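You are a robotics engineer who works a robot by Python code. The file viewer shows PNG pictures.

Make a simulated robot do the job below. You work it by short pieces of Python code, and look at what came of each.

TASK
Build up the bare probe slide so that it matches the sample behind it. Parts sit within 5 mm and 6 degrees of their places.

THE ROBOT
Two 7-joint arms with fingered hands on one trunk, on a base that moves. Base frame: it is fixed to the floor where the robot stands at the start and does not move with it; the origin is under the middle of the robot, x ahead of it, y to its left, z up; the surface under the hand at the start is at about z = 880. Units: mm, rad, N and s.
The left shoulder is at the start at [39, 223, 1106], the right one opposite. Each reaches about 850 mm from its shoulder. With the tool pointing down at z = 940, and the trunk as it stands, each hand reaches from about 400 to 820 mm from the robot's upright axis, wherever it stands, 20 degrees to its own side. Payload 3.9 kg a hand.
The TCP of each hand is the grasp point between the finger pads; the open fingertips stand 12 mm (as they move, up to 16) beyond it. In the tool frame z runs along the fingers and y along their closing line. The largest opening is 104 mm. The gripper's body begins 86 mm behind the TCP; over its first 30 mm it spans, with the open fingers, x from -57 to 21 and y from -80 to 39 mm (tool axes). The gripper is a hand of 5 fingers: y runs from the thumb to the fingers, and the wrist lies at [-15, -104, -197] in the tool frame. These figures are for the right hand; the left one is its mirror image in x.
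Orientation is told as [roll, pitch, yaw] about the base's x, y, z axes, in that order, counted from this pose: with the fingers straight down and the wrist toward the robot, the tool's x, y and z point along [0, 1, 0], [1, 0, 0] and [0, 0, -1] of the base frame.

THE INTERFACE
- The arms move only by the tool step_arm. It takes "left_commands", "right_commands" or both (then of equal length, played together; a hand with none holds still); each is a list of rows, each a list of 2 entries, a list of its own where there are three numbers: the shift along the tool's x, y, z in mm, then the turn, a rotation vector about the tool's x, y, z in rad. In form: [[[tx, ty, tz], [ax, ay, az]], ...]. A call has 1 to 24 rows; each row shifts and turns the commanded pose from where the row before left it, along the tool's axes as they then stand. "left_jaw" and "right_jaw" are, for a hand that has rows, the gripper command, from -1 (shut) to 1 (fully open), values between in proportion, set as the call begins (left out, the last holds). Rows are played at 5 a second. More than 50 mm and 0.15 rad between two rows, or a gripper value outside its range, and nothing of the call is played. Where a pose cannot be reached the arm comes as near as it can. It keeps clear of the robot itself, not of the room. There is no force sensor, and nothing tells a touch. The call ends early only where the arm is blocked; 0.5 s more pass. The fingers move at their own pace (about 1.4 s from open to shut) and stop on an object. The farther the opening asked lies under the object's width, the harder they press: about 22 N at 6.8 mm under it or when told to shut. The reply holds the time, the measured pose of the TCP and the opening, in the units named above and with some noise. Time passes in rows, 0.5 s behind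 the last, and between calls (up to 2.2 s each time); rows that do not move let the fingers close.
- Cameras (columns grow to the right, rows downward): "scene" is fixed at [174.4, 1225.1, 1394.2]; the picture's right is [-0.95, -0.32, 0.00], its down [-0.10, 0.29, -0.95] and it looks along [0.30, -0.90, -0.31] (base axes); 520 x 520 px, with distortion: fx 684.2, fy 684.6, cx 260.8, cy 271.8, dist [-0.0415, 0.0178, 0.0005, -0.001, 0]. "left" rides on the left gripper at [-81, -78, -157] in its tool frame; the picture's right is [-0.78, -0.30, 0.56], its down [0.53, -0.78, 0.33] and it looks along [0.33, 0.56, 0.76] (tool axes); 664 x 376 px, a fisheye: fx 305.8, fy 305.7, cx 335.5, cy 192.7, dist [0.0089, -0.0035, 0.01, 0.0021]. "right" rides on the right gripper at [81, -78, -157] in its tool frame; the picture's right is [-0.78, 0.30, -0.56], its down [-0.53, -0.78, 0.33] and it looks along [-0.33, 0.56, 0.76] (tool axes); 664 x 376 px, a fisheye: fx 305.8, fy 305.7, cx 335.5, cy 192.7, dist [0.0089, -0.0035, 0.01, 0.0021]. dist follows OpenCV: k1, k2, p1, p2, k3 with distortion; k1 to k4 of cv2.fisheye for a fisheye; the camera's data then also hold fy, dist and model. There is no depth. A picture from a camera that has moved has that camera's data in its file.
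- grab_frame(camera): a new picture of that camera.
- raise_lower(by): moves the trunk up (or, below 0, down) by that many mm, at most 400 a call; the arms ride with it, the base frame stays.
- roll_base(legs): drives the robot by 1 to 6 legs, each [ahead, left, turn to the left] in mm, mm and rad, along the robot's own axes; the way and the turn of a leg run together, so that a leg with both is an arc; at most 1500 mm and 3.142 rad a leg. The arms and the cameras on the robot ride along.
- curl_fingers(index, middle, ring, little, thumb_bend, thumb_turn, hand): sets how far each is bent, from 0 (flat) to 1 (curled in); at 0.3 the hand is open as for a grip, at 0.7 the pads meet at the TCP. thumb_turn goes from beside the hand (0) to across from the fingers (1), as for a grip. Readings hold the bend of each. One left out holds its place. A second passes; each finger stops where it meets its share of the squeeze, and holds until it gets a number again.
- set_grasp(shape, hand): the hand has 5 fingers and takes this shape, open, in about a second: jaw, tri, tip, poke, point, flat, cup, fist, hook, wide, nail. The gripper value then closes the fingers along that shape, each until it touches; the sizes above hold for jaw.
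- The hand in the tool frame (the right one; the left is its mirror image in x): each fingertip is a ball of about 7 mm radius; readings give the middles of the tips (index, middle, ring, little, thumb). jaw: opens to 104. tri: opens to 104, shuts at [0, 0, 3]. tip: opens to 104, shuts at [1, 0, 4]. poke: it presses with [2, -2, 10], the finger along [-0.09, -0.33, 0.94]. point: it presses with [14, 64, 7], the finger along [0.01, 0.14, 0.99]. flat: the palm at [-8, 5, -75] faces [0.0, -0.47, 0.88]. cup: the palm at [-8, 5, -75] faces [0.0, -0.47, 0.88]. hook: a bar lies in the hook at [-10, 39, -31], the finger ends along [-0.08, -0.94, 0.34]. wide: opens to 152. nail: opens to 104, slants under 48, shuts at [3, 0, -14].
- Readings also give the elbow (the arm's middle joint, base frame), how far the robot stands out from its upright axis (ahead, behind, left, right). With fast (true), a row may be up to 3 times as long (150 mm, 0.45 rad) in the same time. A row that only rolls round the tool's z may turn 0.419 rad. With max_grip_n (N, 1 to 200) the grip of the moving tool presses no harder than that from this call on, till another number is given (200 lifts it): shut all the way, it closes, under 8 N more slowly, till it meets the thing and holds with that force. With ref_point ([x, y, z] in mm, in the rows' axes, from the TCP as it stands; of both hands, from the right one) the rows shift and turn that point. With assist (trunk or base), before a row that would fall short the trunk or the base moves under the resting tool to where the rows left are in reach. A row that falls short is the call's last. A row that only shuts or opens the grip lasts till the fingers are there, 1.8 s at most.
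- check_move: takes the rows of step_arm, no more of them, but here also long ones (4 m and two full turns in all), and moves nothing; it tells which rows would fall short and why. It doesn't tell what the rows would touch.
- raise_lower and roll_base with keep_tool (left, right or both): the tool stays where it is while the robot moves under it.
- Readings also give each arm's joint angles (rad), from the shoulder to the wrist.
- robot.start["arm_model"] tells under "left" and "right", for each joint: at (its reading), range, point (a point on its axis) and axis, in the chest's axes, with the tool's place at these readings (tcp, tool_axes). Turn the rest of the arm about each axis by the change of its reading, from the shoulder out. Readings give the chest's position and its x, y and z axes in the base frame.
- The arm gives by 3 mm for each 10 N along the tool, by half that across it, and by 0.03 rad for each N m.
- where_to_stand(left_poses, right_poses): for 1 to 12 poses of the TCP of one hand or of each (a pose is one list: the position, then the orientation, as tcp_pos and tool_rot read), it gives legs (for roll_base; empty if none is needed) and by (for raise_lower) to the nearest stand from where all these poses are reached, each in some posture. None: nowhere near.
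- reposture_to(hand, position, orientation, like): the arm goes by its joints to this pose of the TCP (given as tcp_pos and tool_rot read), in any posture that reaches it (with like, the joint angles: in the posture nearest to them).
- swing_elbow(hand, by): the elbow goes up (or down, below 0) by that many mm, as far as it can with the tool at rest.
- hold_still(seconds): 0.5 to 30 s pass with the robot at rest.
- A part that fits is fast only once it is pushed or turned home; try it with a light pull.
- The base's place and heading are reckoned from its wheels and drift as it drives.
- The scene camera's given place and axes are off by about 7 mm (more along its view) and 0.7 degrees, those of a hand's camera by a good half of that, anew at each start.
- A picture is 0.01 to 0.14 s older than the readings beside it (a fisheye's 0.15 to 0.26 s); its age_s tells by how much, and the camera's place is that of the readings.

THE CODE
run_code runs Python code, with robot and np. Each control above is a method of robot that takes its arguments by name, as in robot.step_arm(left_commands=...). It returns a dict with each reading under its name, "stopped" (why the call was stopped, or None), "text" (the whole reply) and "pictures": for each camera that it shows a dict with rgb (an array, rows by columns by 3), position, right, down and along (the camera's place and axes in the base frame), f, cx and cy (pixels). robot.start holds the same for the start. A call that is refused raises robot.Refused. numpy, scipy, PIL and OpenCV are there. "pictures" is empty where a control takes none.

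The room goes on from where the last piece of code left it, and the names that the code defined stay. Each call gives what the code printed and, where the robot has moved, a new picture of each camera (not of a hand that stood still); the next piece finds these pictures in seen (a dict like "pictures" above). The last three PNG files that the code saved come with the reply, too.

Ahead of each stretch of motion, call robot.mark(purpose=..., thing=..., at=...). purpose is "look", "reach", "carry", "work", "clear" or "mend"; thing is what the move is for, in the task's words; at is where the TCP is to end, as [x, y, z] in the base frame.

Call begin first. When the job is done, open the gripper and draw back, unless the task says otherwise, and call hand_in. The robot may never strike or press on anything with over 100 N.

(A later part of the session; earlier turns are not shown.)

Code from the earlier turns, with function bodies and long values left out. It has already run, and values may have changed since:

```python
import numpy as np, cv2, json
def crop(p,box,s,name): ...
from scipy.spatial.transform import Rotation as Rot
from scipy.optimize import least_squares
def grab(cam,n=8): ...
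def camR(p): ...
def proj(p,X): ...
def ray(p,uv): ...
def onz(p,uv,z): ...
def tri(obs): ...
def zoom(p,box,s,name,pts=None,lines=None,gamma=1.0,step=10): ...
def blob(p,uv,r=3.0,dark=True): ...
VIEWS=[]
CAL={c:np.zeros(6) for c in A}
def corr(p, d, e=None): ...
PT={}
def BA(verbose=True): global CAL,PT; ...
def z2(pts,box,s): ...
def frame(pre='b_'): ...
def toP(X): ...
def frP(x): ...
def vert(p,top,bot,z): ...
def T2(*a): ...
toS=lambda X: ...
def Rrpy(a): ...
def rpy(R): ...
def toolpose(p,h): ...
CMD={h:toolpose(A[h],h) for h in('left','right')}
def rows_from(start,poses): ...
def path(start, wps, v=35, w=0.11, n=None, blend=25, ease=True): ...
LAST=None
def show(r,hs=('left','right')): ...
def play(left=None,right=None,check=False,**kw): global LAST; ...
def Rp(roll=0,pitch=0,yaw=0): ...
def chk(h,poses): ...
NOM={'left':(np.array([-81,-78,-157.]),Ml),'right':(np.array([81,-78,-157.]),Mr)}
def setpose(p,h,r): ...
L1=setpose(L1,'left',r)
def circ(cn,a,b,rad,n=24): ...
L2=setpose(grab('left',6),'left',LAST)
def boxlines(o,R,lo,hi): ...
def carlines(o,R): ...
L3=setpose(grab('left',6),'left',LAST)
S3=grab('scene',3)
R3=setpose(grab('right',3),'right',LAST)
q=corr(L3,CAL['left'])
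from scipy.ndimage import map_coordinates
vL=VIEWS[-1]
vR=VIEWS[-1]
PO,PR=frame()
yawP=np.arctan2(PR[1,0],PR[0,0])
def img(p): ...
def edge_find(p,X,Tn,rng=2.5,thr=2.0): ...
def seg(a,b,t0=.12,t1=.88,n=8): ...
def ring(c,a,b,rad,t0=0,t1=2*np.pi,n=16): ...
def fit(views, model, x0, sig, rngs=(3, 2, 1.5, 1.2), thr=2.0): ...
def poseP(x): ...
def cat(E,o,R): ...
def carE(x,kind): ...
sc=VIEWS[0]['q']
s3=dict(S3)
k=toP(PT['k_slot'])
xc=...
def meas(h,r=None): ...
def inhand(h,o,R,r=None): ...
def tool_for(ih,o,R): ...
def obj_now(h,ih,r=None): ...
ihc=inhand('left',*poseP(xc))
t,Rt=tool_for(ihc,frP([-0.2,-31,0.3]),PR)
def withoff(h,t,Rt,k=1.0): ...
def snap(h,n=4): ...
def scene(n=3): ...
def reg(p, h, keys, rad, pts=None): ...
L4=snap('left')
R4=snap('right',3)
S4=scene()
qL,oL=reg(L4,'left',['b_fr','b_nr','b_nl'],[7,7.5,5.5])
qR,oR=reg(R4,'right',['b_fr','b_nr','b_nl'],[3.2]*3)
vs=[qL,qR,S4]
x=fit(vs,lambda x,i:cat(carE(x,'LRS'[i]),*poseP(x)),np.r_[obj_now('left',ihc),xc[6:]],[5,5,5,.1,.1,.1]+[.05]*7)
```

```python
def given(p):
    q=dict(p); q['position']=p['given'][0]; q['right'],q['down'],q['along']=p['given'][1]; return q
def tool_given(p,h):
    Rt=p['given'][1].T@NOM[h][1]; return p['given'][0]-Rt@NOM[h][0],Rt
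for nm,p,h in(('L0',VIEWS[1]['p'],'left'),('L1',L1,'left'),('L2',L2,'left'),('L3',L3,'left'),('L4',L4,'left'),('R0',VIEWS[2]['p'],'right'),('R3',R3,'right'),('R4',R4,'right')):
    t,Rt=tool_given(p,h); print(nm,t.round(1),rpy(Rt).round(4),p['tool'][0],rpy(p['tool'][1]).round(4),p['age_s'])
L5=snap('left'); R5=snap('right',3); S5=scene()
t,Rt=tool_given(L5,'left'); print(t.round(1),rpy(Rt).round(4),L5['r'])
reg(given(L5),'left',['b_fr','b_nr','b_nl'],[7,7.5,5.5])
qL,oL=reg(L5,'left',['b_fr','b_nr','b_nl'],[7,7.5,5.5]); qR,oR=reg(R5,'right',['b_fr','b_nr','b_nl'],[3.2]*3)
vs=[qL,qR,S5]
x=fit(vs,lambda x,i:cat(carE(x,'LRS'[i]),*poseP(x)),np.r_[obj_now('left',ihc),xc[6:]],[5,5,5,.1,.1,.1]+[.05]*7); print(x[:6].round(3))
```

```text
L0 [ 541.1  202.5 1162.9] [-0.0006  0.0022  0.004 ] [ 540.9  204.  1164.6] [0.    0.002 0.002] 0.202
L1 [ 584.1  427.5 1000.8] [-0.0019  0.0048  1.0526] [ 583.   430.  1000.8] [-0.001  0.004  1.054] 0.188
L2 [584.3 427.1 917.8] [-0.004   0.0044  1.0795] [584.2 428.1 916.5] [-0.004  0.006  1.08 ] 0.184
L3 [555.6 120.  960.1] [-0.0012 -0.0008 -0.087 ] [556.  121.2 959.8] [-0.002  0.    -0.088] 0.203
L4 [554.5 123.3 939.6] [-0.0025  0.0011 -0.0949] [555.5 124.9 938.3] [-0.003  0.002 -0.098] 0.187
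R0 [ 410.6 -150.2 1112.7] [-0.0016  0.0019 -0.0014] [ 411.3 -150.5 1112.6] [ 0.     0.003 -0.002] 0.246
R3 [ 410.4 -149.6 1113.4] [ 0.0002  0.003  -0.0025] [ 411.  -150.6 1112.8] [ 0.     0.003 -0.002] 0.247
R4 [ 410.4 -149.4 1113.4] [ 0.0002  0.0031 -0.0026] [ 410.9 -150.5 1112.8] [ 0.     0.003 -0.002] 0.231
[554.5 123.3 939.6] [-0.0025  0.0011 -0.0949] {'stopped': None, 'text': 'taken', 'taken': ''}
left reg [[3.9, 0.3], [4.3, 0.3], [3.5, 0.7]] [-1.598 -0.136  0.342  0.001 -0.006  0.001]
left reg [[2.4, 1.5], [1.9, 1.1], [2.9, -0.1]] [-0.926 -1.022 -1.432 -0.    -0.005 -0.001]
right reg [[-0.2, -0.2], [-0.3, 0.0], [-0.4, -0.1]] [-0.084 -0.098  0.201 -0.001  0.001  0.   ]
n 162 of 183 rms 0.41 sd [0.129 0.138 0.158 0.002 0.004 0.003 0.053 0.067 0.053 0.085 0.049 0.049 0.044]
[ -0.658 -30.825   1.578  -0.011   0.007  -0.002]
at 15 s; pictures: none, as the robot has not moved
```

```python
def rel(h,d,rot=(0,0,0),about=None,base=None):
    p,R=base or CMD[h]; dR=PR@Rot.from_rotvec(rot).as_matrix()@PR.T
    a=p if about is None else about
    return a+dR@(p-a)+PR@np.array(d,float),dR@R
robot.mark(purpose='work',thing='blue carriage onto the rail',at=frP([0,34.3,37]).tolist())
a=rel('left',[.4,0,-2.2],[.004,-.004,0],about=frP([0,-31,0]))
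ps=[rel('left',[.2,0,-1.2]),a]+[rel('left',[0,d,0],base=a) for d in(1,3.5,6.5,9.5,12.5,15,16)]
r=play(left=ps)
def carlook():
    global vs,x
    L5=snap('left',3); R5=snap('right',3); S5=scene()
    qL,oL=reg(L5,'left',['b_fr','b_nr','b_nl'],[7,7.5,5.5]); qR,oR=reg(R5,'right',['b_fr','b_nr','b_nl'],[3.2]*3)
    vs=[qL,qR,S5]; print(obj_now('left',ihc).round(3))
    x=fit(vs,lambda x,i:cat(carE(x,'LRS'[i]),*poseP(x)),np.r_[obj_now('left',ihc),xc[6:]],[5,5,5,.1,.1,.1]+[.05]*7); print(x[:6].round(3))
    zoom(vs[0],(255,140,520,376),4,'a.png',gamma=.55,lines=carlines(*poseP(x)))
    zoom(vs[2],(200,285,290,375),10,'c.png',gamma=.55)
    return L5,oL
L6,o6=carlook()
```

```text
t 16.8 stopped None
left [557.9, 139.2, 936.8] [0.002, -0.008, -0.097] cmd [558.1 140.9 935.9] [ 0.003 -0.008 -0.093] w 39.0 [[-9.2, 28.0, 3.7], [7.8, 28.1, 3.7], [24.4, -4.1, -65.6], [37.4, -4.2, -70.2], [-0.1, -28.6, 3.8]]
left reg [[1.5, 0.1], [1.5, -0.3], [1.9, -0.4]] [-0.763 -0.09  -0.675 -0.    -0.003  0.001]
right reg [[-0.1, -0.0], [0.0, 0.2], [-0.0, 0.1]] [-0.011 -0.074 -0.004 -0.    -0.     0.   ]
[  0.235 -16.304  -1.621   0.004  -0.004  -0.003]
n 164 of 183 rms 0.34 sd [0.134 0.118 0.137 0.002 0.005 0.003 0.047 0.046 0.049 0.091 0.051 0.05  0.051]
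[ -0.305 -16.122  -0.3    -0.004   0.011  -0.001]
at 17 s; pictures: scene, left, a.png, c.png
```

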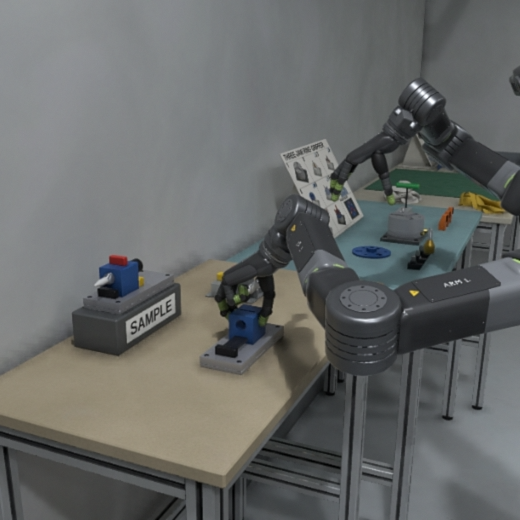

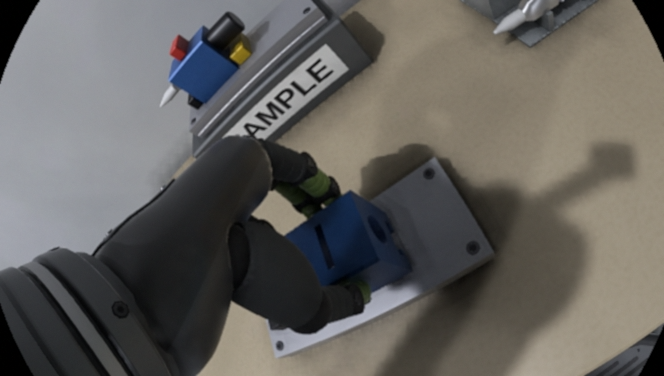

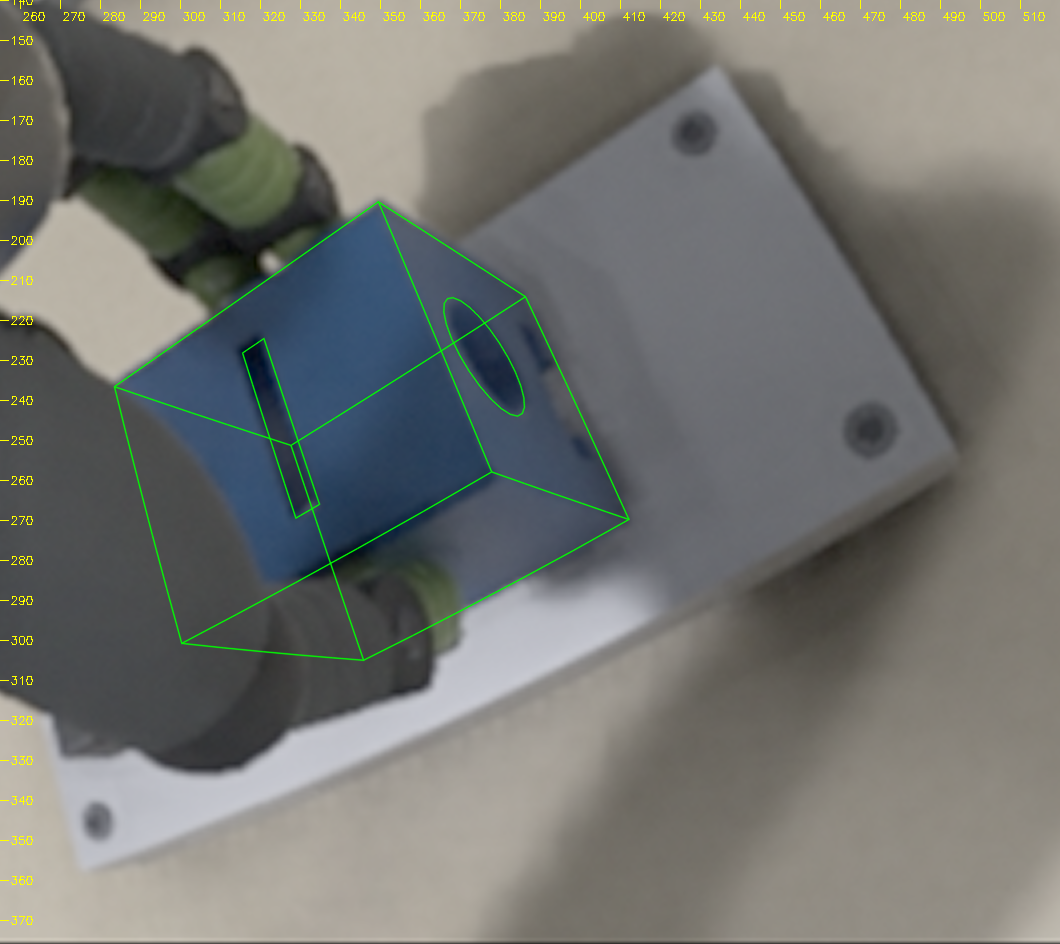

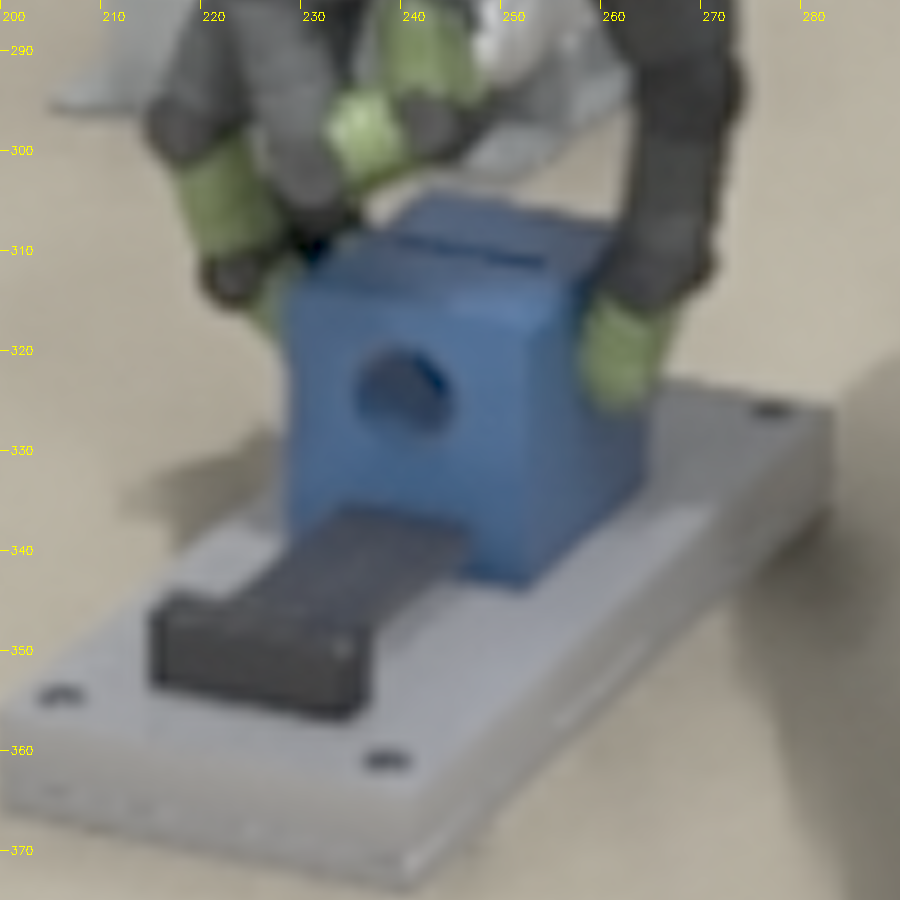

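```python
ps=[rel('left',[0,d,min(.4,d*.1)]) for d in(2,6,12,19,26,33,39,44,47.5,50,51.5,52.5)]
r=play(left=ps)
L7,o7=carlook()
```

```text
t 19.3 stopped None
left [562.3, 192.1, 937.5] [0.0, -0.008, -0.096] cmd [562.7 193.2 936.3] [ 0.003 -0.008 -0.093] w 39.0 [[-9.2, 28.0, 3.7], [7.8, 28.1, 3.7], [24.4, -4.1, -65.6], [37.4, -4.2, -70.2], [0.1, -29.0, 2.8]]
left reg [[-0.4, 0.5], [-0.6, 1.1], [-6.3, -13.1]] [ 0.227  1.808 -2.818 -0.022 -0.001 -0.047]
right reg [[0.3, -0.0], [-0.2, 0.2], [0.0, 0.0]] [-0.063 -0.123  0.233  0.    -0.    -0.   ]
[ 0.007 36.704 -0.921  0.002 -0.004 -0.002]
n 131 of 183 rms 0.44 sd [0.235 0.2   0.18  0.004 0.008 0.005 0.121 0.07  0.054 0.049 0.05  0.05  0.042]
[-0.072 35.657 -0.378 -0.033 -0.005 -0.002]
at 19 s; pictures: scene, left, a.png, c.png
```

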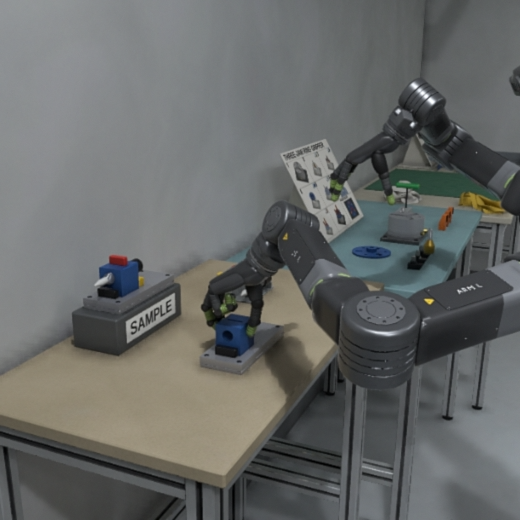

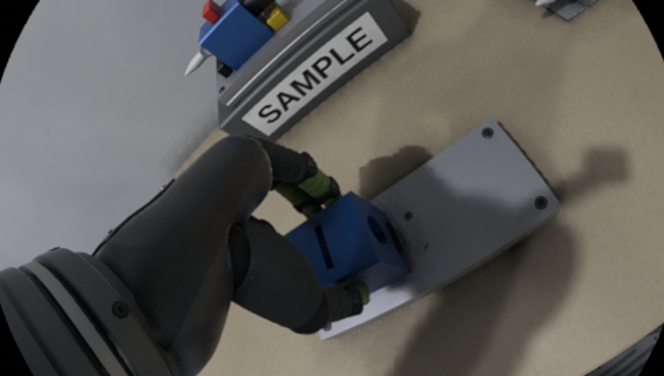

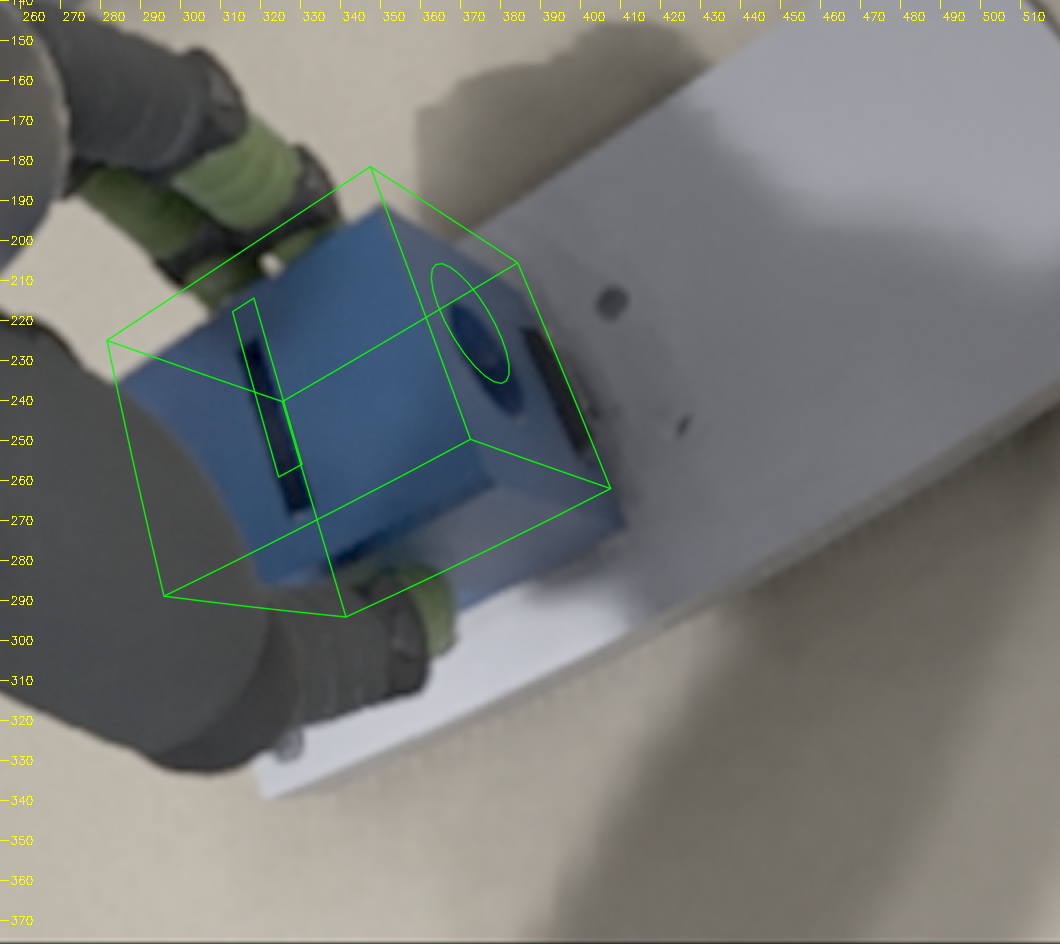

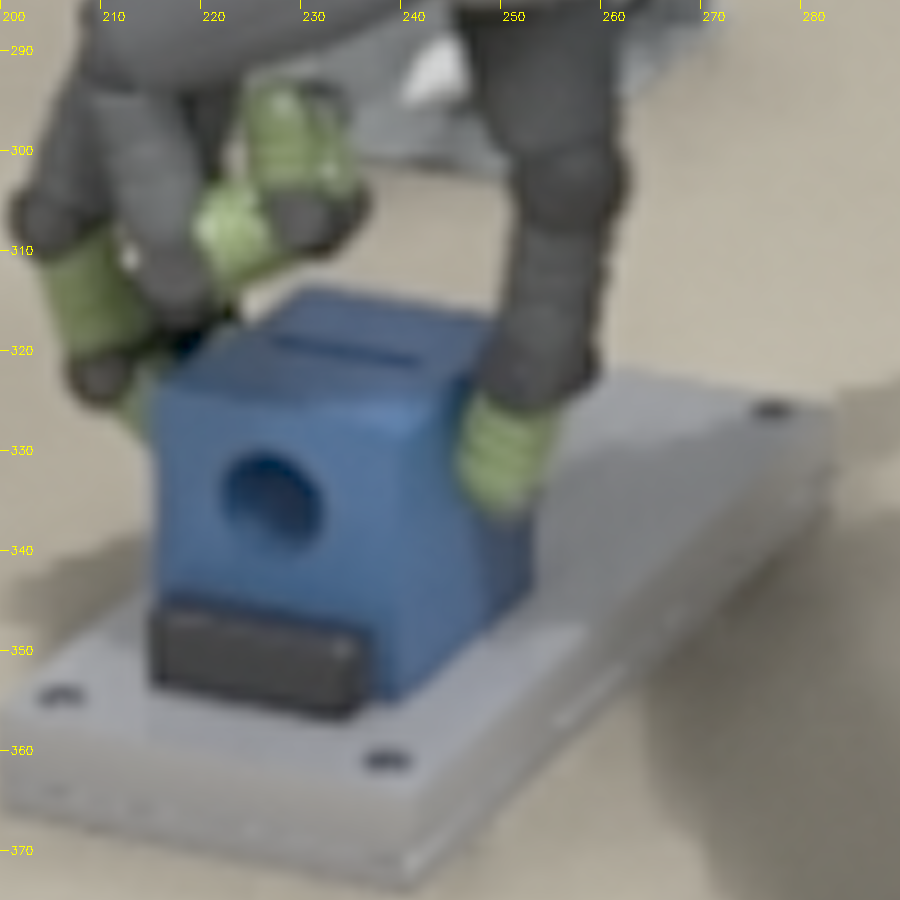

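```python
qL,o7=reg(L7,'left',['b_fr','b_nr','h_f'],[7,7.5,5.5]); vs[0]=qL
x=fit(vs,lambda x,i:cat(carE(x,'LRS'[i]),*poseP(x)),np.r_[obj_now('left',ihc),xc[6:]],[5,5,5,.1,.1,.1]+[.05]*7); print(x[:6].round(3))
print('hole',toP(onz(qL,o7['h_f'],PO[2])),toP(PT['h_f']),toP(PT['h_n']))
SO=np.mean([PT['s_nl']-(PT['b_nl']-PO),PT['s_nr']-(PT['b_nr']-PO),PT['s_fr']-(PT['b_fr']-PO)],0)
def poseS(x): return SO+PR@x[:3],PR@Rot.from_rotvec(x[3:6]).as_matrix()
def samE(x,i):
    w,l,h=xc[6:9]
    if i<2: return [seg((-w,-l,0),(-w,l,0)),seg((-w,l,0),(-w,l,h),.3,.9),seg((-w,-l,0),(-w,-l,h),.1,.9),seg((-w,l,h),(w,l,h)),seg((w,-l,h),(-w,-l,h),.0,.3,3)]
    return [seg((-w,-l,0),(-w,l,0)),seg((-w,-l,0),(-w,-l,h),.4,.6,3),seg((w,l,h),(w,l,0),.1,.3,3),seg((-w,l,0),(-w,l,h))]
sv=[VIEWS[1]['q'],vL['q'],VIEWS[0]['q']]
xs=fit(sv,lambda x,i:cat(samE(x,i),*poseS(x)),[0,35,0,0,0,0],[3,3,3,.003,.003,.003]); print('sample',xs.round(2))
stop=lambda o:boxlines(o,PR,(-20,65,0),(20,76,16))
zoom(sv[1],(155,20,275,140),8,'a.png',gamma=.7,lines=carlines(*poseS(xs))[:6]+stop(SO))
zoom(VIEWS[2]['q'],(55,20,130,85),12,'b.png',gamma=.5,lines=stop(PO))
zoom(VIEWS[1]['q'],(400,235,480,300),12,'c.png',gamma=.5,lines=stop(PO))
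```

```text
left reg [[-0.4, 0.5], [-0.6, 1.1], [-0.1, -0.1]] [-0.065 -0.42  -0.529 -0.002  0.    -0.003]
n 162 of 183 rms 0.31 sd [0.14  0.121 0.141 0.002 0.004 0.003 0.045 0.06  0.048 0.053 0.061 0.048 0.039]
[-0.902 36.063 -0.504 -0.011  0.015 -0.012]
hole [[11.74975239 -5.93538305  0.        ]] [11.69936742 -5.71490236 -0.04424933] [-12.01785565  -5.85830045  -0.12630383]
n 87 of 92 rms 0.3 sd [0.183 0.143 0.146 0.003 0.004 0.003]
sample [-0.73 34.58  0.28  0.   -0.    0.  ]
at 19 s; pictures: a.png, b.png, c.png
```

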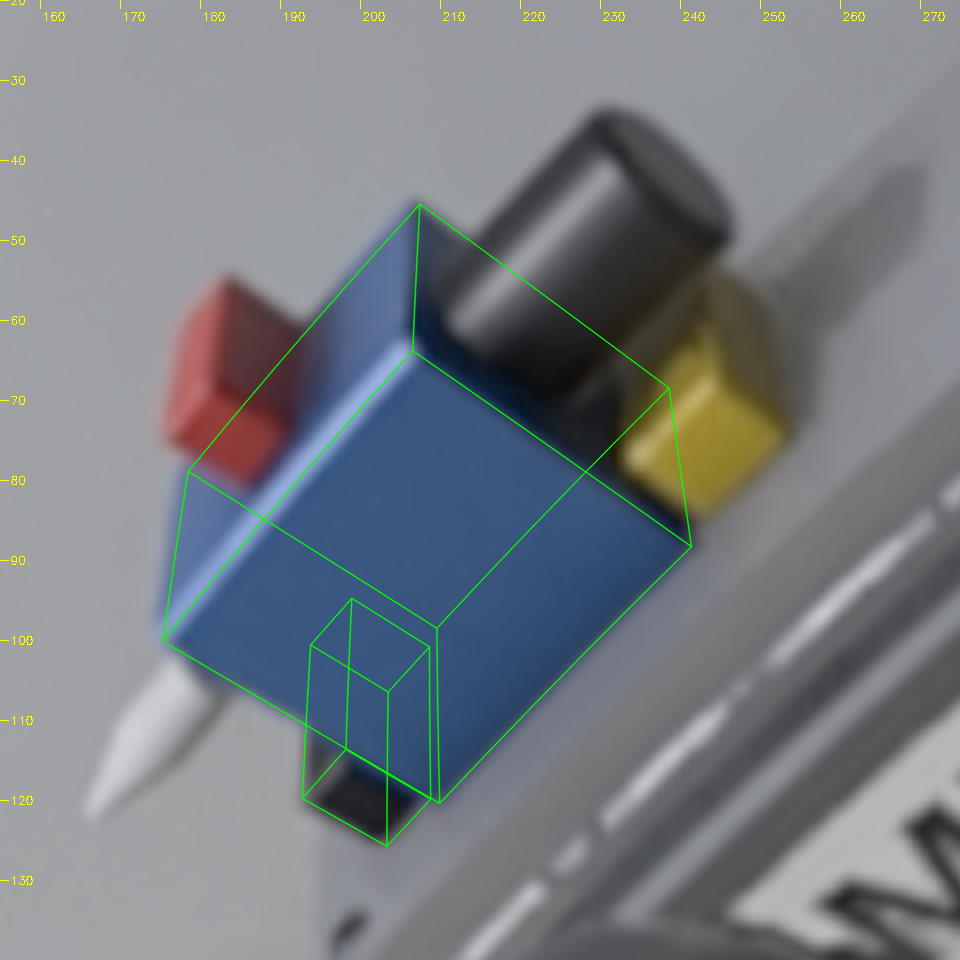

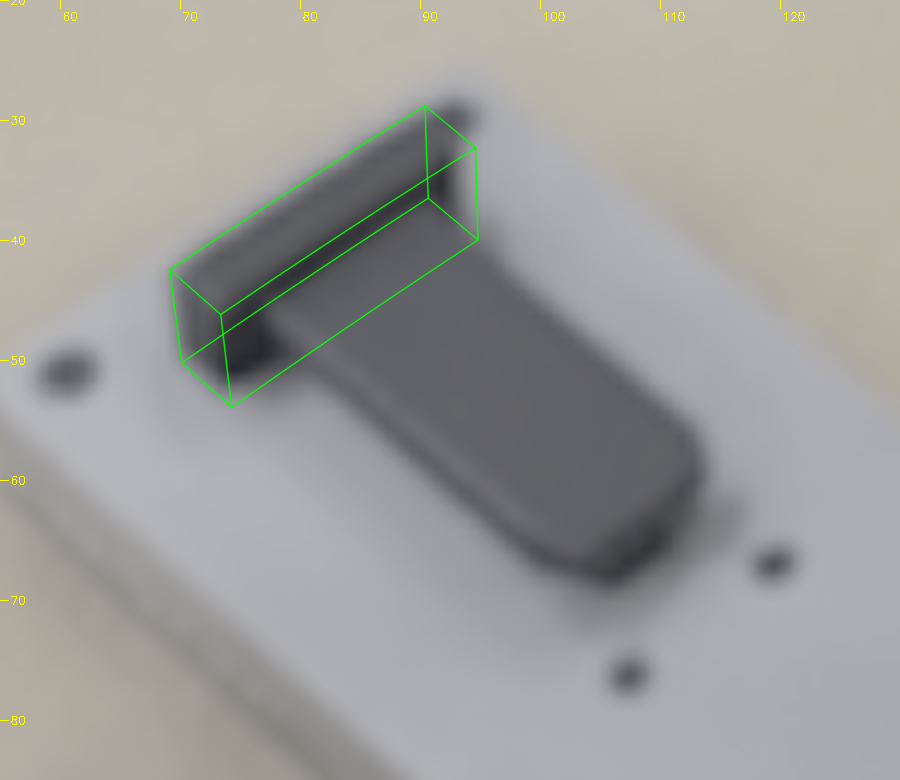

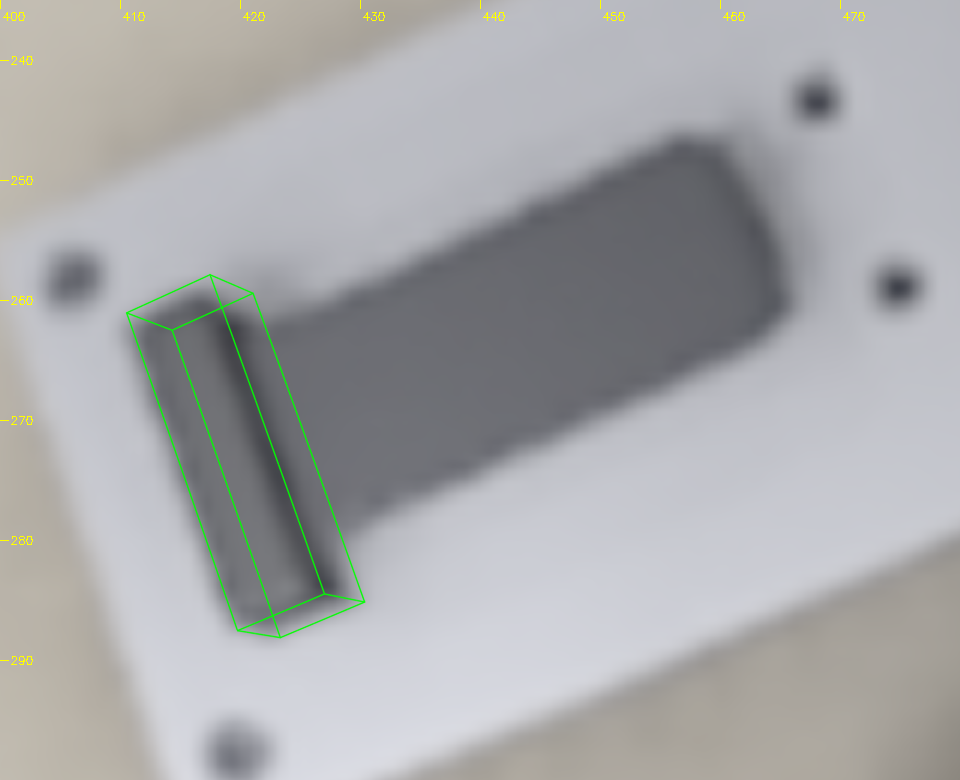

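```python
VIEWS.append(dict(cam='left',p=L7,obs=o7)); VIEWS.append(dict(cam='left',p=L6,obs=o6))
xcar=x.copy()
park=np.array([550,430,1140.])
robot.mark(purpose='clear',thing='blue carriage',at=park.tolist())
p0,Rc=CMD['left']
ps=[CMD['left']]*3+path(CMD['left'],[(p0+[0,0,75],Rc),(park,Rp(0,0,-.15))],v=38,blend=30)
print(play(left=ps,check=True))
r=play(left=ps,left_jaw=0.5)
```

```text
every row is in reach
left fingertips at the last pose, as now bent (base frame): [[575.0, 414.0, 1136.0], [579.0, 431.0, 1136.0], [551.0, 455.0, 1206.0], [553.0, 467.0, 1210.0], [521.0, 436.0, 1137.0]]
t 24.4 stopped None
left [550.2, 429.0, 1142.6] [-0.002, 0.004, -0.24] cmd [ 550.  430. 1140.] [ 0.     0.    -0.237] w 80.4 [[-9.3, 46.2, 3.4], [8.8, 45.6, 3.5], [24.8, -6.4, -56.2], [36.7, -9.4, -62.4], [-0.4, -47.0, 3.1]]
at 24 s; pictures: scene, left
```

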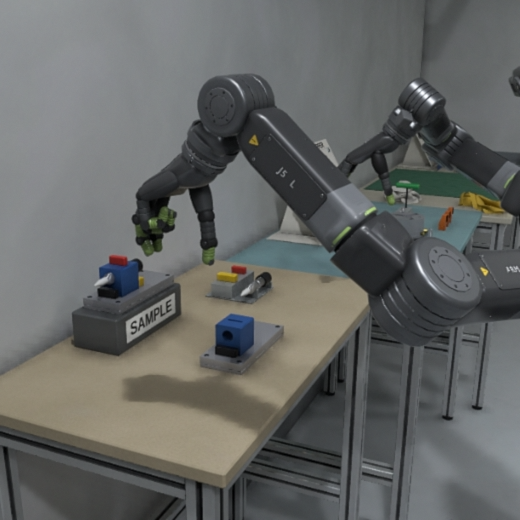

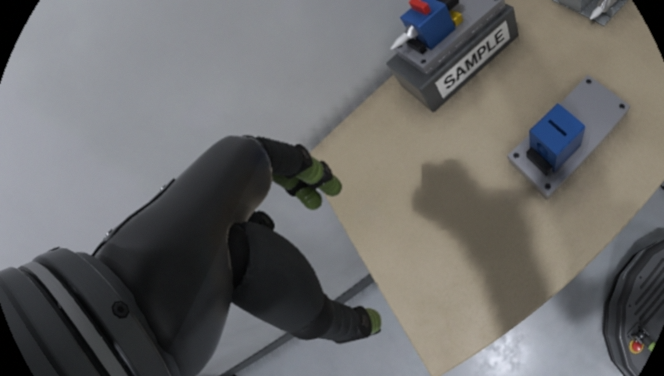

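```python
L8=snap('left',6); R8=snap('right',6); S8=scene(5)
q,o8=reg(L8,'left',['b_fr','b_nr','b_nl','b_fl'],[3.5]*4); VIEWS.append(dict(cam='left',p=L8,obs=o8)); vL8=VIEWS[-1]
import inspect
src=None
def BA(verbose=True,se=(.7,.002),keys=None):
    global CAL,PT,PO,PR,yawP
    cnt={}
    for v in VIEWS:
        for k in v['obs']: cnt[k]=cnt.get(k,0)+1
    names=sorted(k for k in cnt if cnt[k]>1)
    for k in names:
        if k not in PT: PT[k]=tri([(corr(v['p'],CAL[v['cam']]),v['obs'][k]) for v in VIEWS if k in v['obs']])[0]
    cams=['scene','left','right']; nv=len(VIEWS)
    x0=np.concatenate([np.concatenate([CAL[c] for c in cams]),np.concatenate([v.get('e',np.zeros(6)) for v in VIEWS]),np.concatenate([PT[k] for k in names])])
    def res(x,out=False):
        C={c:x[6*i:6*i+6] for i,c in enumerate(cams)}; E=x[18:18+6*nv].reshape(-1,6); X=dict(zip(names,x[18+6*nv:].reshape(-1,3)))
        r=[C['scene']/np.array([5,5,9,.008,.008,.008])]+[C[c]/np.array([3,3,3,.005,.005,.005]) for c in cams[1:]]
        o=[]
        for v,e in zip(VIEWS,E):
            r.append(e/(np.array([.01]*3+[1e-5]*3) if v['cam']=='scene' else np.array([se[0]]*3+[se[1]]*3)))
            ks=[k for k in v['obs'] if k in X]
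            d=proj(corr(v['p'],C[v['cam']],e),[X[k] for k in ks])-np.array([v['obs'][k] for k in ks])
            sg=np.array([.15 if k[:2] in('b_','h_','s_') else .6 for k in ks])
            r.append((d/sg[:,None]).ravel()); o.append(dict(zip(ks,d.round(1).tolist())))
        for grp in (('b_','h_'),('s_',)):
            z=np.array([X[k][2] for k in names if k[:2] in grp]); r.append((z-z.mean())/.2)
        r.append([(np.mean([X['c_%d'%i][2] for i in(1,2,3,4)])-50.6-880)/1.5])
        if out: return C,E,X,o
        return np.concatenate(r)
    s=least_squares(res,x0,x_scale='jac',loss='soft_l1',f_scale=2.0,max_nfev=25)
    C,E,X,o=res(s.x,True); CAL=C; PT.update(X)
    for v,e in zip(VIEWS,E): v['e']=e; v['q']=corr(v['p'],CAL[v['cam']],e)
    sd=np.sqrt(np.diag(np.linalg.inv(s.jac.T@s.jac)))
    PO,PR=frame(); yawP=np.arctan2(PR[1,0],PR[0,0])
    print('cost',s.cost,'PO',PO.round(1),round(yawP,4))
    if verbose:
        for i,c in enumerate(cams): print(c,C[c][:3].round(1),C[c][3:].round(4),'sd',sd[6*i:6*i+3].round(1),sd[6*i+3:6*i+6].round(4))
        for i,k in enumerate(names):
            if keys is None or k in keys: print(k,X[k].round(1),sd[18+6*nv+3*i:][:3].round(1),[oo[k] for oo in o if k in oo][-6:])
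BA(keys=['b_nr','b_fr','yel','red','ptip','h_f'])
SO=np.mean([PT['s_nl']-(PT['b_nl']-PO),PT['s_nr']-(PT['b_nr']-PO),PT['s_fr']-(PT['b_fr']-PO)],0)
# box fit by its outline: pose of the top-face centre, half sizes a,b and height h
def boxsil(cam,o,R,a,b,h,skipbottom=False):
    c=R.T@(cam['position']-o); lo=np.array([-a,-b,-h]); hi=np.array([a,b,0]); E=[]
    vis=lambda ax,s:(c[ax]>hi[ax]) if s else (c[ax]<lo[ax])
    for ax in range(3):
        i,j=[k for k in range(3) if k!=ax]
        for si in(0,1):
            for sj in(0,1):
                if vis(i,si)!=vis(j,sj): E.append((ax,i,si,j,sj))
    return E
def boxseg(E,a,b,h):
    lo=np.array([-a,-b,-h]); hi=np.array([a,b,0]); out=[]
    for ax,i,si,j,sj in E:
        p=np.zeros(3); p[i]=(lo,hi)[si][i]; p[j]=(lo,hi)[sj][j]; q=p.copy(); p[ax]=lo[ax]; q[ax]=hi[ax]
        out.append(seg(p,q,.15,.85,8) if ax==0 else seg(p,q,.3,.7,3))
    return out
def fitbox(views,x0,sig,**kw):
    Es=[boxsil(p,*poseP(np.array(x0,float)),*x0[6:9]) for p in views]
    return fit(views,lambda x,i:cat(boxseg(Es[i],*x[6:9]),*poseP(x)),x0,sig,**kw)
def bl(x): return boxlines(*poseP(x),(-x[6],-x[7],-x[8]),(x[6],x[7],0))
tv=[VIEWS[i]['q'] for i in(0,1,2)]
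xy=fitbox(tv,[*toP(PT['yel']),0,0,0,21.5,8.5,16],[3,3,3,.003,.003,.03,3,3,3]); print(xy.round(3),frP(xy[:3]))
xr=fitbox(tv,[*toP(PT['red']),0,0,0,16.5,5.5,16],[3,3,3,.003,.003,.03,3,3,3]); print(xr.round(3),frP(xr[:3]))
zoom(tv[1],(525,35,640,140),7,'a.png',gamma=.7,lines=bl(xy)+bl(xr)); zoom(tv[2],(242,78,355,185),7,'b.png',gamma=.7,lines=bl(xy)+bl(xr))
print(robot.check_move(right_commands=rows_from(CMD['right'],[(np.array([696,-113,1000.]),Rp(.4)),(np.array([696,-113,925.]),Rp(.4))]))['text'])
```

```text
left reg [[1.3, -0.5], [1.4, -0.6], [1.8, -1.1], [1.9, -0.6]] [-1.222  0.621 -0.189 -0.001 -0.004  0.   ]
cost 25.18555121991439 PO [557.7 155.9 900.9] -0.0863
scene [  8.6  -1.6 -10. ] [ 0.0036 -0.0032 -0.0099] sd [3.6 2.7 3.3] [0.0019 0.0028 0.003 ]
left [ 0.4 -0.2  2.3] [-0.0049  0.0022  0.0033] sd [1.2 1.5 1.9] [0.0027 0.0022 0.0022]
right [-0.7  1.7  0.3] [-0.0035  0.0028  0.0071] sd [1.6 1.9 2.1] [0.0033 0.0027 0.0029]
b_fr [581.2  68.3 901. ] [2.1 1.2 1.5] [[-0.0, -0.1], [0.0, -0.0], [-0.1, 0.0], [0.1, 0.1], [0.0, -0.1], [0.0, -0.0]]
b_nr [519.5  73.5 900.9] [2.  1.1 1.5] [[-0.1, 0.1], [-0.1, 0.0], [0.0, 0.0], [-0.0, -0.2], [-0.0, 0.1], [-0.0, -0.0]]
h_f [568.9 149.  900.9] [2.  1.1 1.5] [[0.1, -0.2], [0.0, 0.0], [-0.1, 0.1]]
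ptip [640.6 -52.  906.1] [2.3 1.6 2. ] [[-0.0, -0.0], [-0.3, 1.0], [0.4, 0.1], [0.0, -0.3]]
red [ 688.8 -171.1  930.4] [2.6 2.1 2.2] [[0.0, 0.2], [0.1, 0.1], [0.1, -0.2]]
yel [ 694.5 -111.6  929.7] [2.5 1.9 2.1] [[0.2, 0.2], [-0.0, 0.1], [0.3, -0.2]]
n 81 of 84 rms 0.29 sd [0.223 0.135 0.255 0.003 0.003 0.009 0.206 0.126 0.388]
[ 160.241 -254.878   29.397   -0.       0.001    0.007   20.916    8.391   15.528] [ 695.35542423 -111.8604832   930.34383031]
n 84 of 84 rms 0.13 sd [0.191 0.129 0.241 0.003 0.003 0.011 0.163 0.115 0.31 ]
[ 160.742 -315.513   27.681    0.       0.       0.005   16.129    5.423   14.212] [ 690.6267032  -172.31258329  928.62782422]
every row is in reach
right fingertips at the last pose, as now bent (base frame): [[753.0, -111.0, 927.0], [753.0, -126.0, 920.0], [751.0, -143.0, 917.0], [747.0, -164.0, 929.0], [636.0, -107.0, 926.0]]
at 24 s; pictures: scene, a.png, b.png
```

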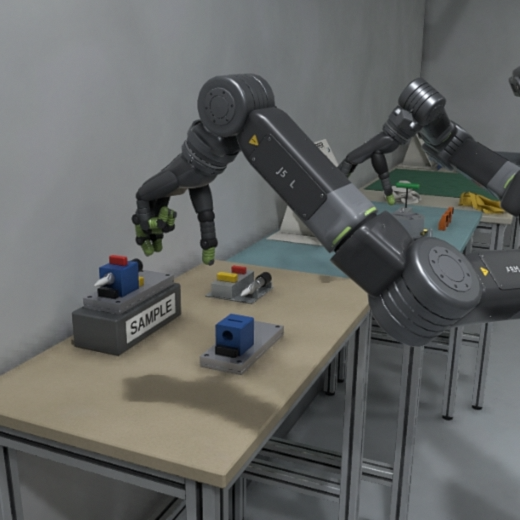

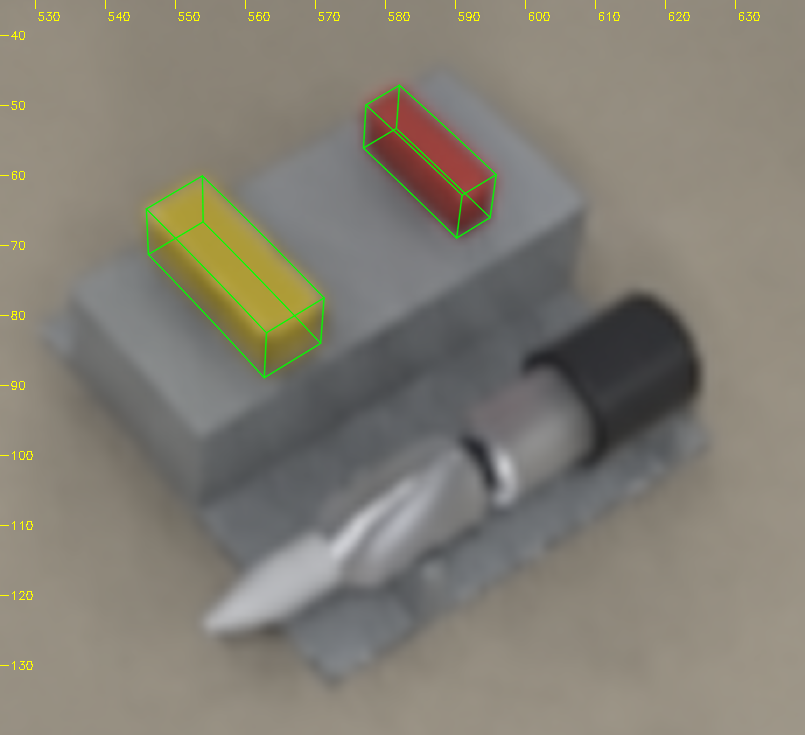

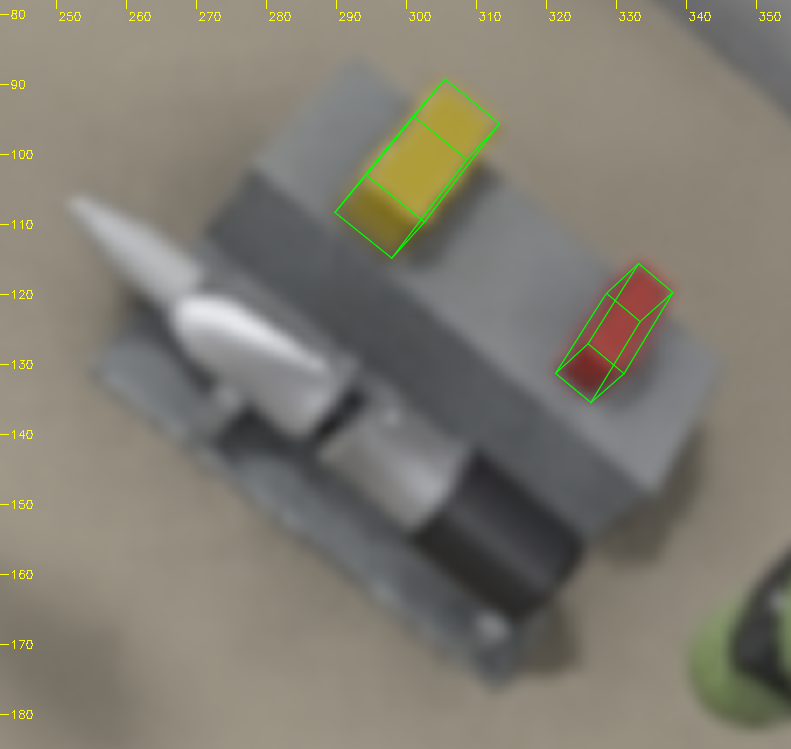

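```python
RY=Rp(.25)
def grasp_at(pt,R,ball=(0,0,4)): return np.asarray(pt)-R@np.array(ball,float)
gy=grasp_at(frP(xy[:3])-[0,0,5.5],RY)
robot.mark(purpose='reach',thing='yellow stop',at=gy.tolist())
r=robot.set_grasp(shape='tip',hand='right'); LAST=r; show(r,['right'])
CMD['right']=(np.array([411.2,-150.4,1112.7]),Rrpy([0,.003,-.002]))
ps=path(CMD['right'],[(gy+[-40,0,95],RY),(gy+[0,0,40],RY)],v=35,blend=30)
r=play(right=ps,right_jaw=0.2)
R9=snap('right',5); S9=scene()
q=corr(R9,CAL['right'])
zoom(q,(200,130,420,350),5,'a.png',gamma=.7,lines=bl(xy)+bl(xr),pts=[PT[k] for k in('ptip','t_nl','t_nr')])
zoom(S9,(190,180,310,315),7,'b.png',gamma=.7)
```

```text
t 25.3 stopped None
right [411.6, -149.0, 1113.2] [0.0, 0.003, -0.002] cmd [ 411.3 -150.5 1112.6] [-0.     0.003 -0.002] w 103.3 [[-0.3, 58.0, 3.1], [-9.0, -3.0, -45.6], [-24.7, -7.2, -53.0], [-35.8, -9.5, -57.3], [0.0, -59.2, 1.7]]
t 29.1 stopped None
right [692.3, -111.1, 971.0] [0.247, -0.001, -0.085] cmd [ 695.3 -112.8  968.7] [ 0.25   0.    -0.086] w 62.6 [[0.2, 37.6, 3.9], [-8.6, -4.0, -46.8], [-25.5, -8.2, -54.9], [-37.0, -7.9, -61.8], [0.5, -39.2, 3.6]]
at 29 s; pictures: scene, right, a.png, b.png
```

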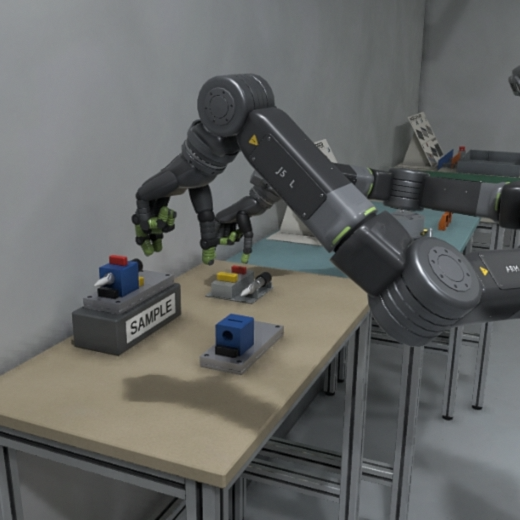

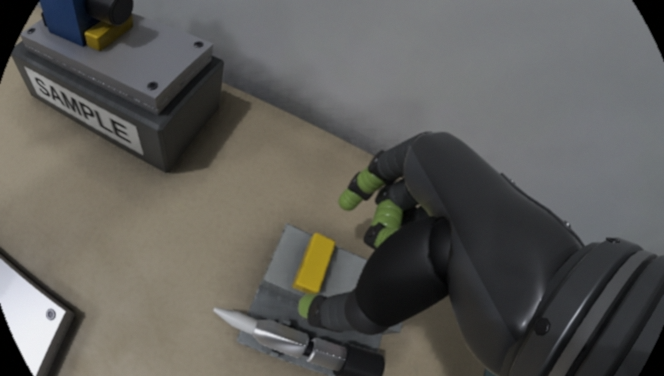

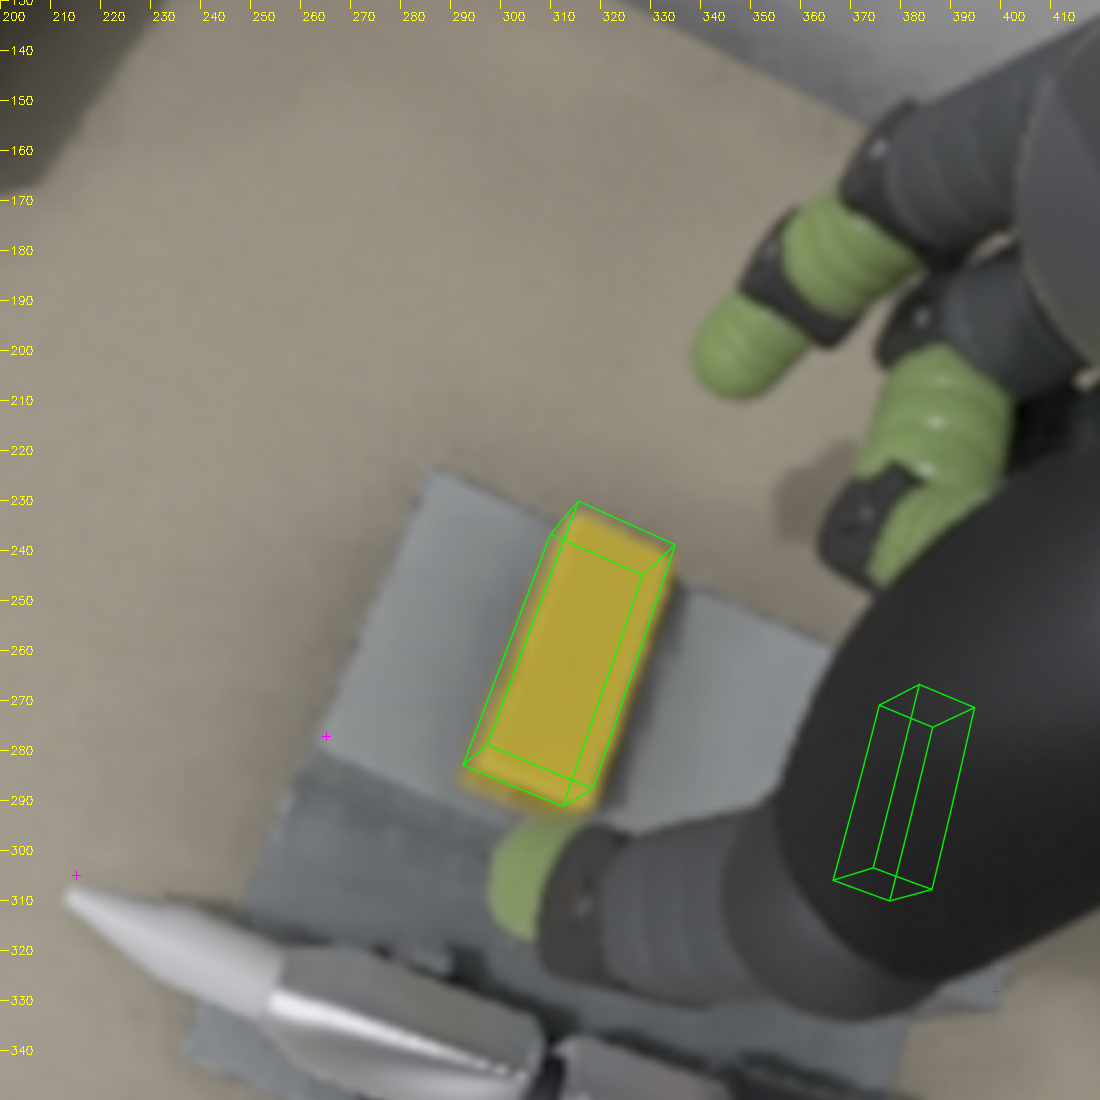

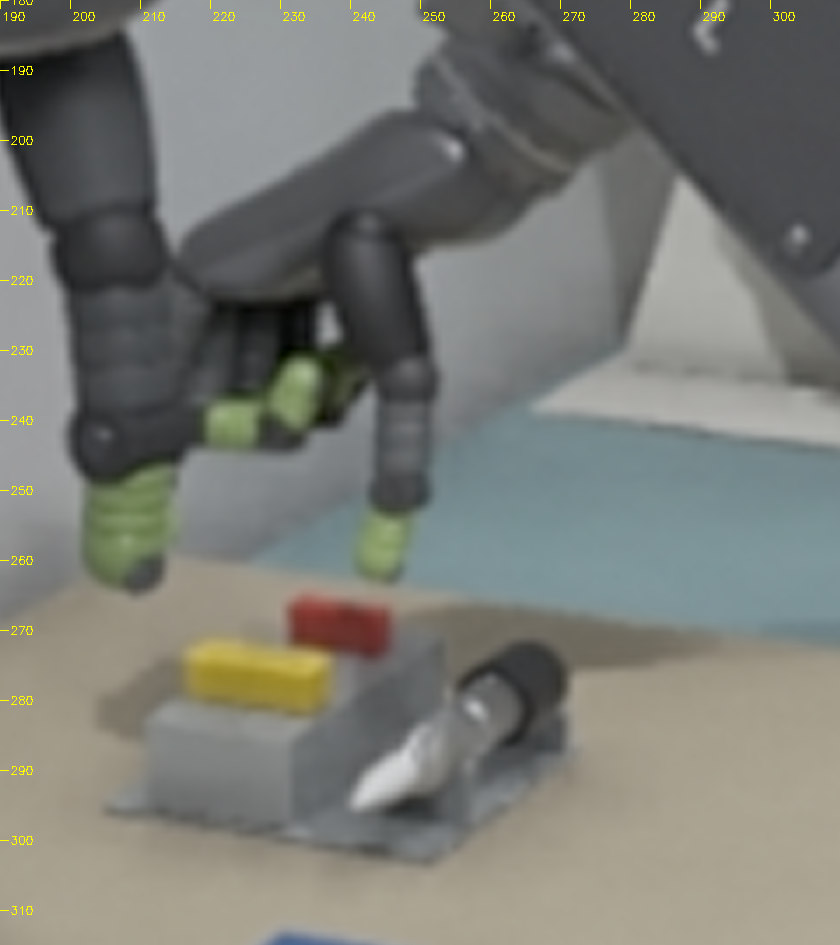

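```python
q=corr(R9,CAL['right'])
def auto(p,q,keys,rad):
    return {k:blob(p,proj(q,PT[k])[0],r_) for k,r_ in zip(keys,rad)}
o9=dict(b_fr=blob(R9,(51,314.5),6),s_nr=blob(R9,(153,85),5),s_fr=blob(R9,(198.5,44),4.5),ptip=z2((65,893),(200,130),5),t_nl=z2((318,750),(200,130),5))
print({k:(o9[k]-proj(q,PT[k])[0]).round(1) for k in o9})
VIEWS.append(dict(cam='right',p=R9,obs=o9)); v9=VIEWS[-1]
BA(keys=['b_nr','b_fr','yel','red','ptip','s_nr','s_fr']); print(v9['e'].round(3))
t,Rt=R9['tool']; tips=np.array(LAST['right_fingertips'])[[0,4]]@Rt.T+t
q=corr(R9,CAL['right'])
tv=[VIEWS[i]['q'] for i in(0,1,2)]+[v9['q']]
xy=fitbox(tv,xy,[3,3,3,.003,.003,.03,3,3,3]); print(xy.round(3),frP(xy[:3]))
xq=fitbox([q],xy,[3,3,.5,.003,.003,.03,.01,.01,.01]); print(xq.round(3),frP(xq[:3]))
def balls(q,tips,rad=7):
    out=[]
    for c in tips:
        d=c-q['position']; d/=np.linalg.norm(d); a=np.cross(d,[0,0,1]); a/=np.linalg.norm(a); out.append(circ(c,a,np.cross(d,a),rad))
    return out
zoom(q,(270,170,400,330),7,'a.png',gamma=.7,lines=bl(xq)+balls(q,tips))
zoom(v9['q'],(15,0,235,130),5,'b.png',gamma=.7,pts=[PT[k] for k in PT if k[0]=='s'])
s9=dict(S9); s9.update({k:VIEWS[0]['q'][k] for k in('position','right','down','along')})
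zoom(s9,(200,225,280,305),10,'c.png',gamma=.7,lines=balls(s9,tips))
print(tool_given(R9,'right')[0])
```

```text
{'b_fr': array([-2.9,  2.6]), 's_nr': array([-2.6, -0.2]), 's_fr': array([-1.3, -0.8]), 'ptip': array([-2.3,  3.7]), 't_nl': array([-1.7,  2.8])}
cost 29.335012409625236 PO [557.1 156.1 901.8] -0.0868
scene [ 8.  -0.8 -6.9] [ 0.0046 -0.0023 -0.0085] sd [3.2 2.5 3. ] [0.0018 0.0024 0.0027]
left [0.6 0.3 2.1] [-0.0042  0.0011  0.0035] sd [1.2 1.5 1.9] [0.0023 0.0021 0.002 ]
right [-1.6  2.1  2. ] [-0.001   0.0017  0.0082] sd [1.4 1.7 2. ] [0.0025 0.0025 0.0023]
b_fr [580.5  68.7 901.9] [2.  1.1 1.5] [[0.0, -0.0], [-0.0, 0.0], [0.1, 0.1], [-0.0, -0.1], [0.1, 0.0], [-0.0, -0.0]]
b_nr [519.   74.  901.7] [2.  1.1 1.5] [[-0.1, 0.1], [-0.1, 0.0], [0.0, 0.0], [0.0, -0.2], [-0.0, 0.1], [-0.1, -0.0]]
ptip [638.8 -50.8 907.8] [2.1 1.3 1.7] [[0.1, -0.2], [-0.1, 1.2], [0.3, 0.0], [0.1, -0.2], [0.0, -0.2]]
red [ 687.2 -169.3  931.7] [2.5 1.8 2.1] [[-0.0, 0.2], [0.2, 0.2], [0.2, -0.3]]
s_fr [819.3  48.3 972. ] [2.2 1.3 1.6] [[-0.0, -0.1], [0.0, -0.0], [-0.0, 0.0]]
s_nr [757.1  53.4 972. ] [2.1 1.3 1.5] [[0.1, 0.0], [-0.0, 0.0], [0.0, -0.0], [-0.0, 0.0], [0.0, 0.0]]
yel [ 692.9 -110.3  930.9] [2.4 1.7 2. ] [[0.2, 0.3], [-0.0, 0.2], [0.3, -0.3]]
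[-0.076 -0.282  1.004 -0.     0.001  0.   ]
n 98 of 112 rms 0.28 sd [0.159 0.093 0.251 0.003 0.003 0.007 0.135 0.09  0.351]
[ 159.197 -253.809   29.746    0.       0.001    0.004   20.814    8.471   15.33 ] [ 693.68149    -110.56029051  931.55182729]
n 27 of 28 rms 0.62 sd [0.69  0.348 1.585 0.005 0.003 0.01  0.01  0.01  0.01 ]
[ 162.687 -256.131   22.087   -0.003    0.001    0.035   20.813    8.469   15.33 ] [ 696.95699119 -113.17686006  923.89235192]
[ 693.94017601 -111.06203838  971.15005475]
at 29 s; pictures: a.png, b.png, c.png
```

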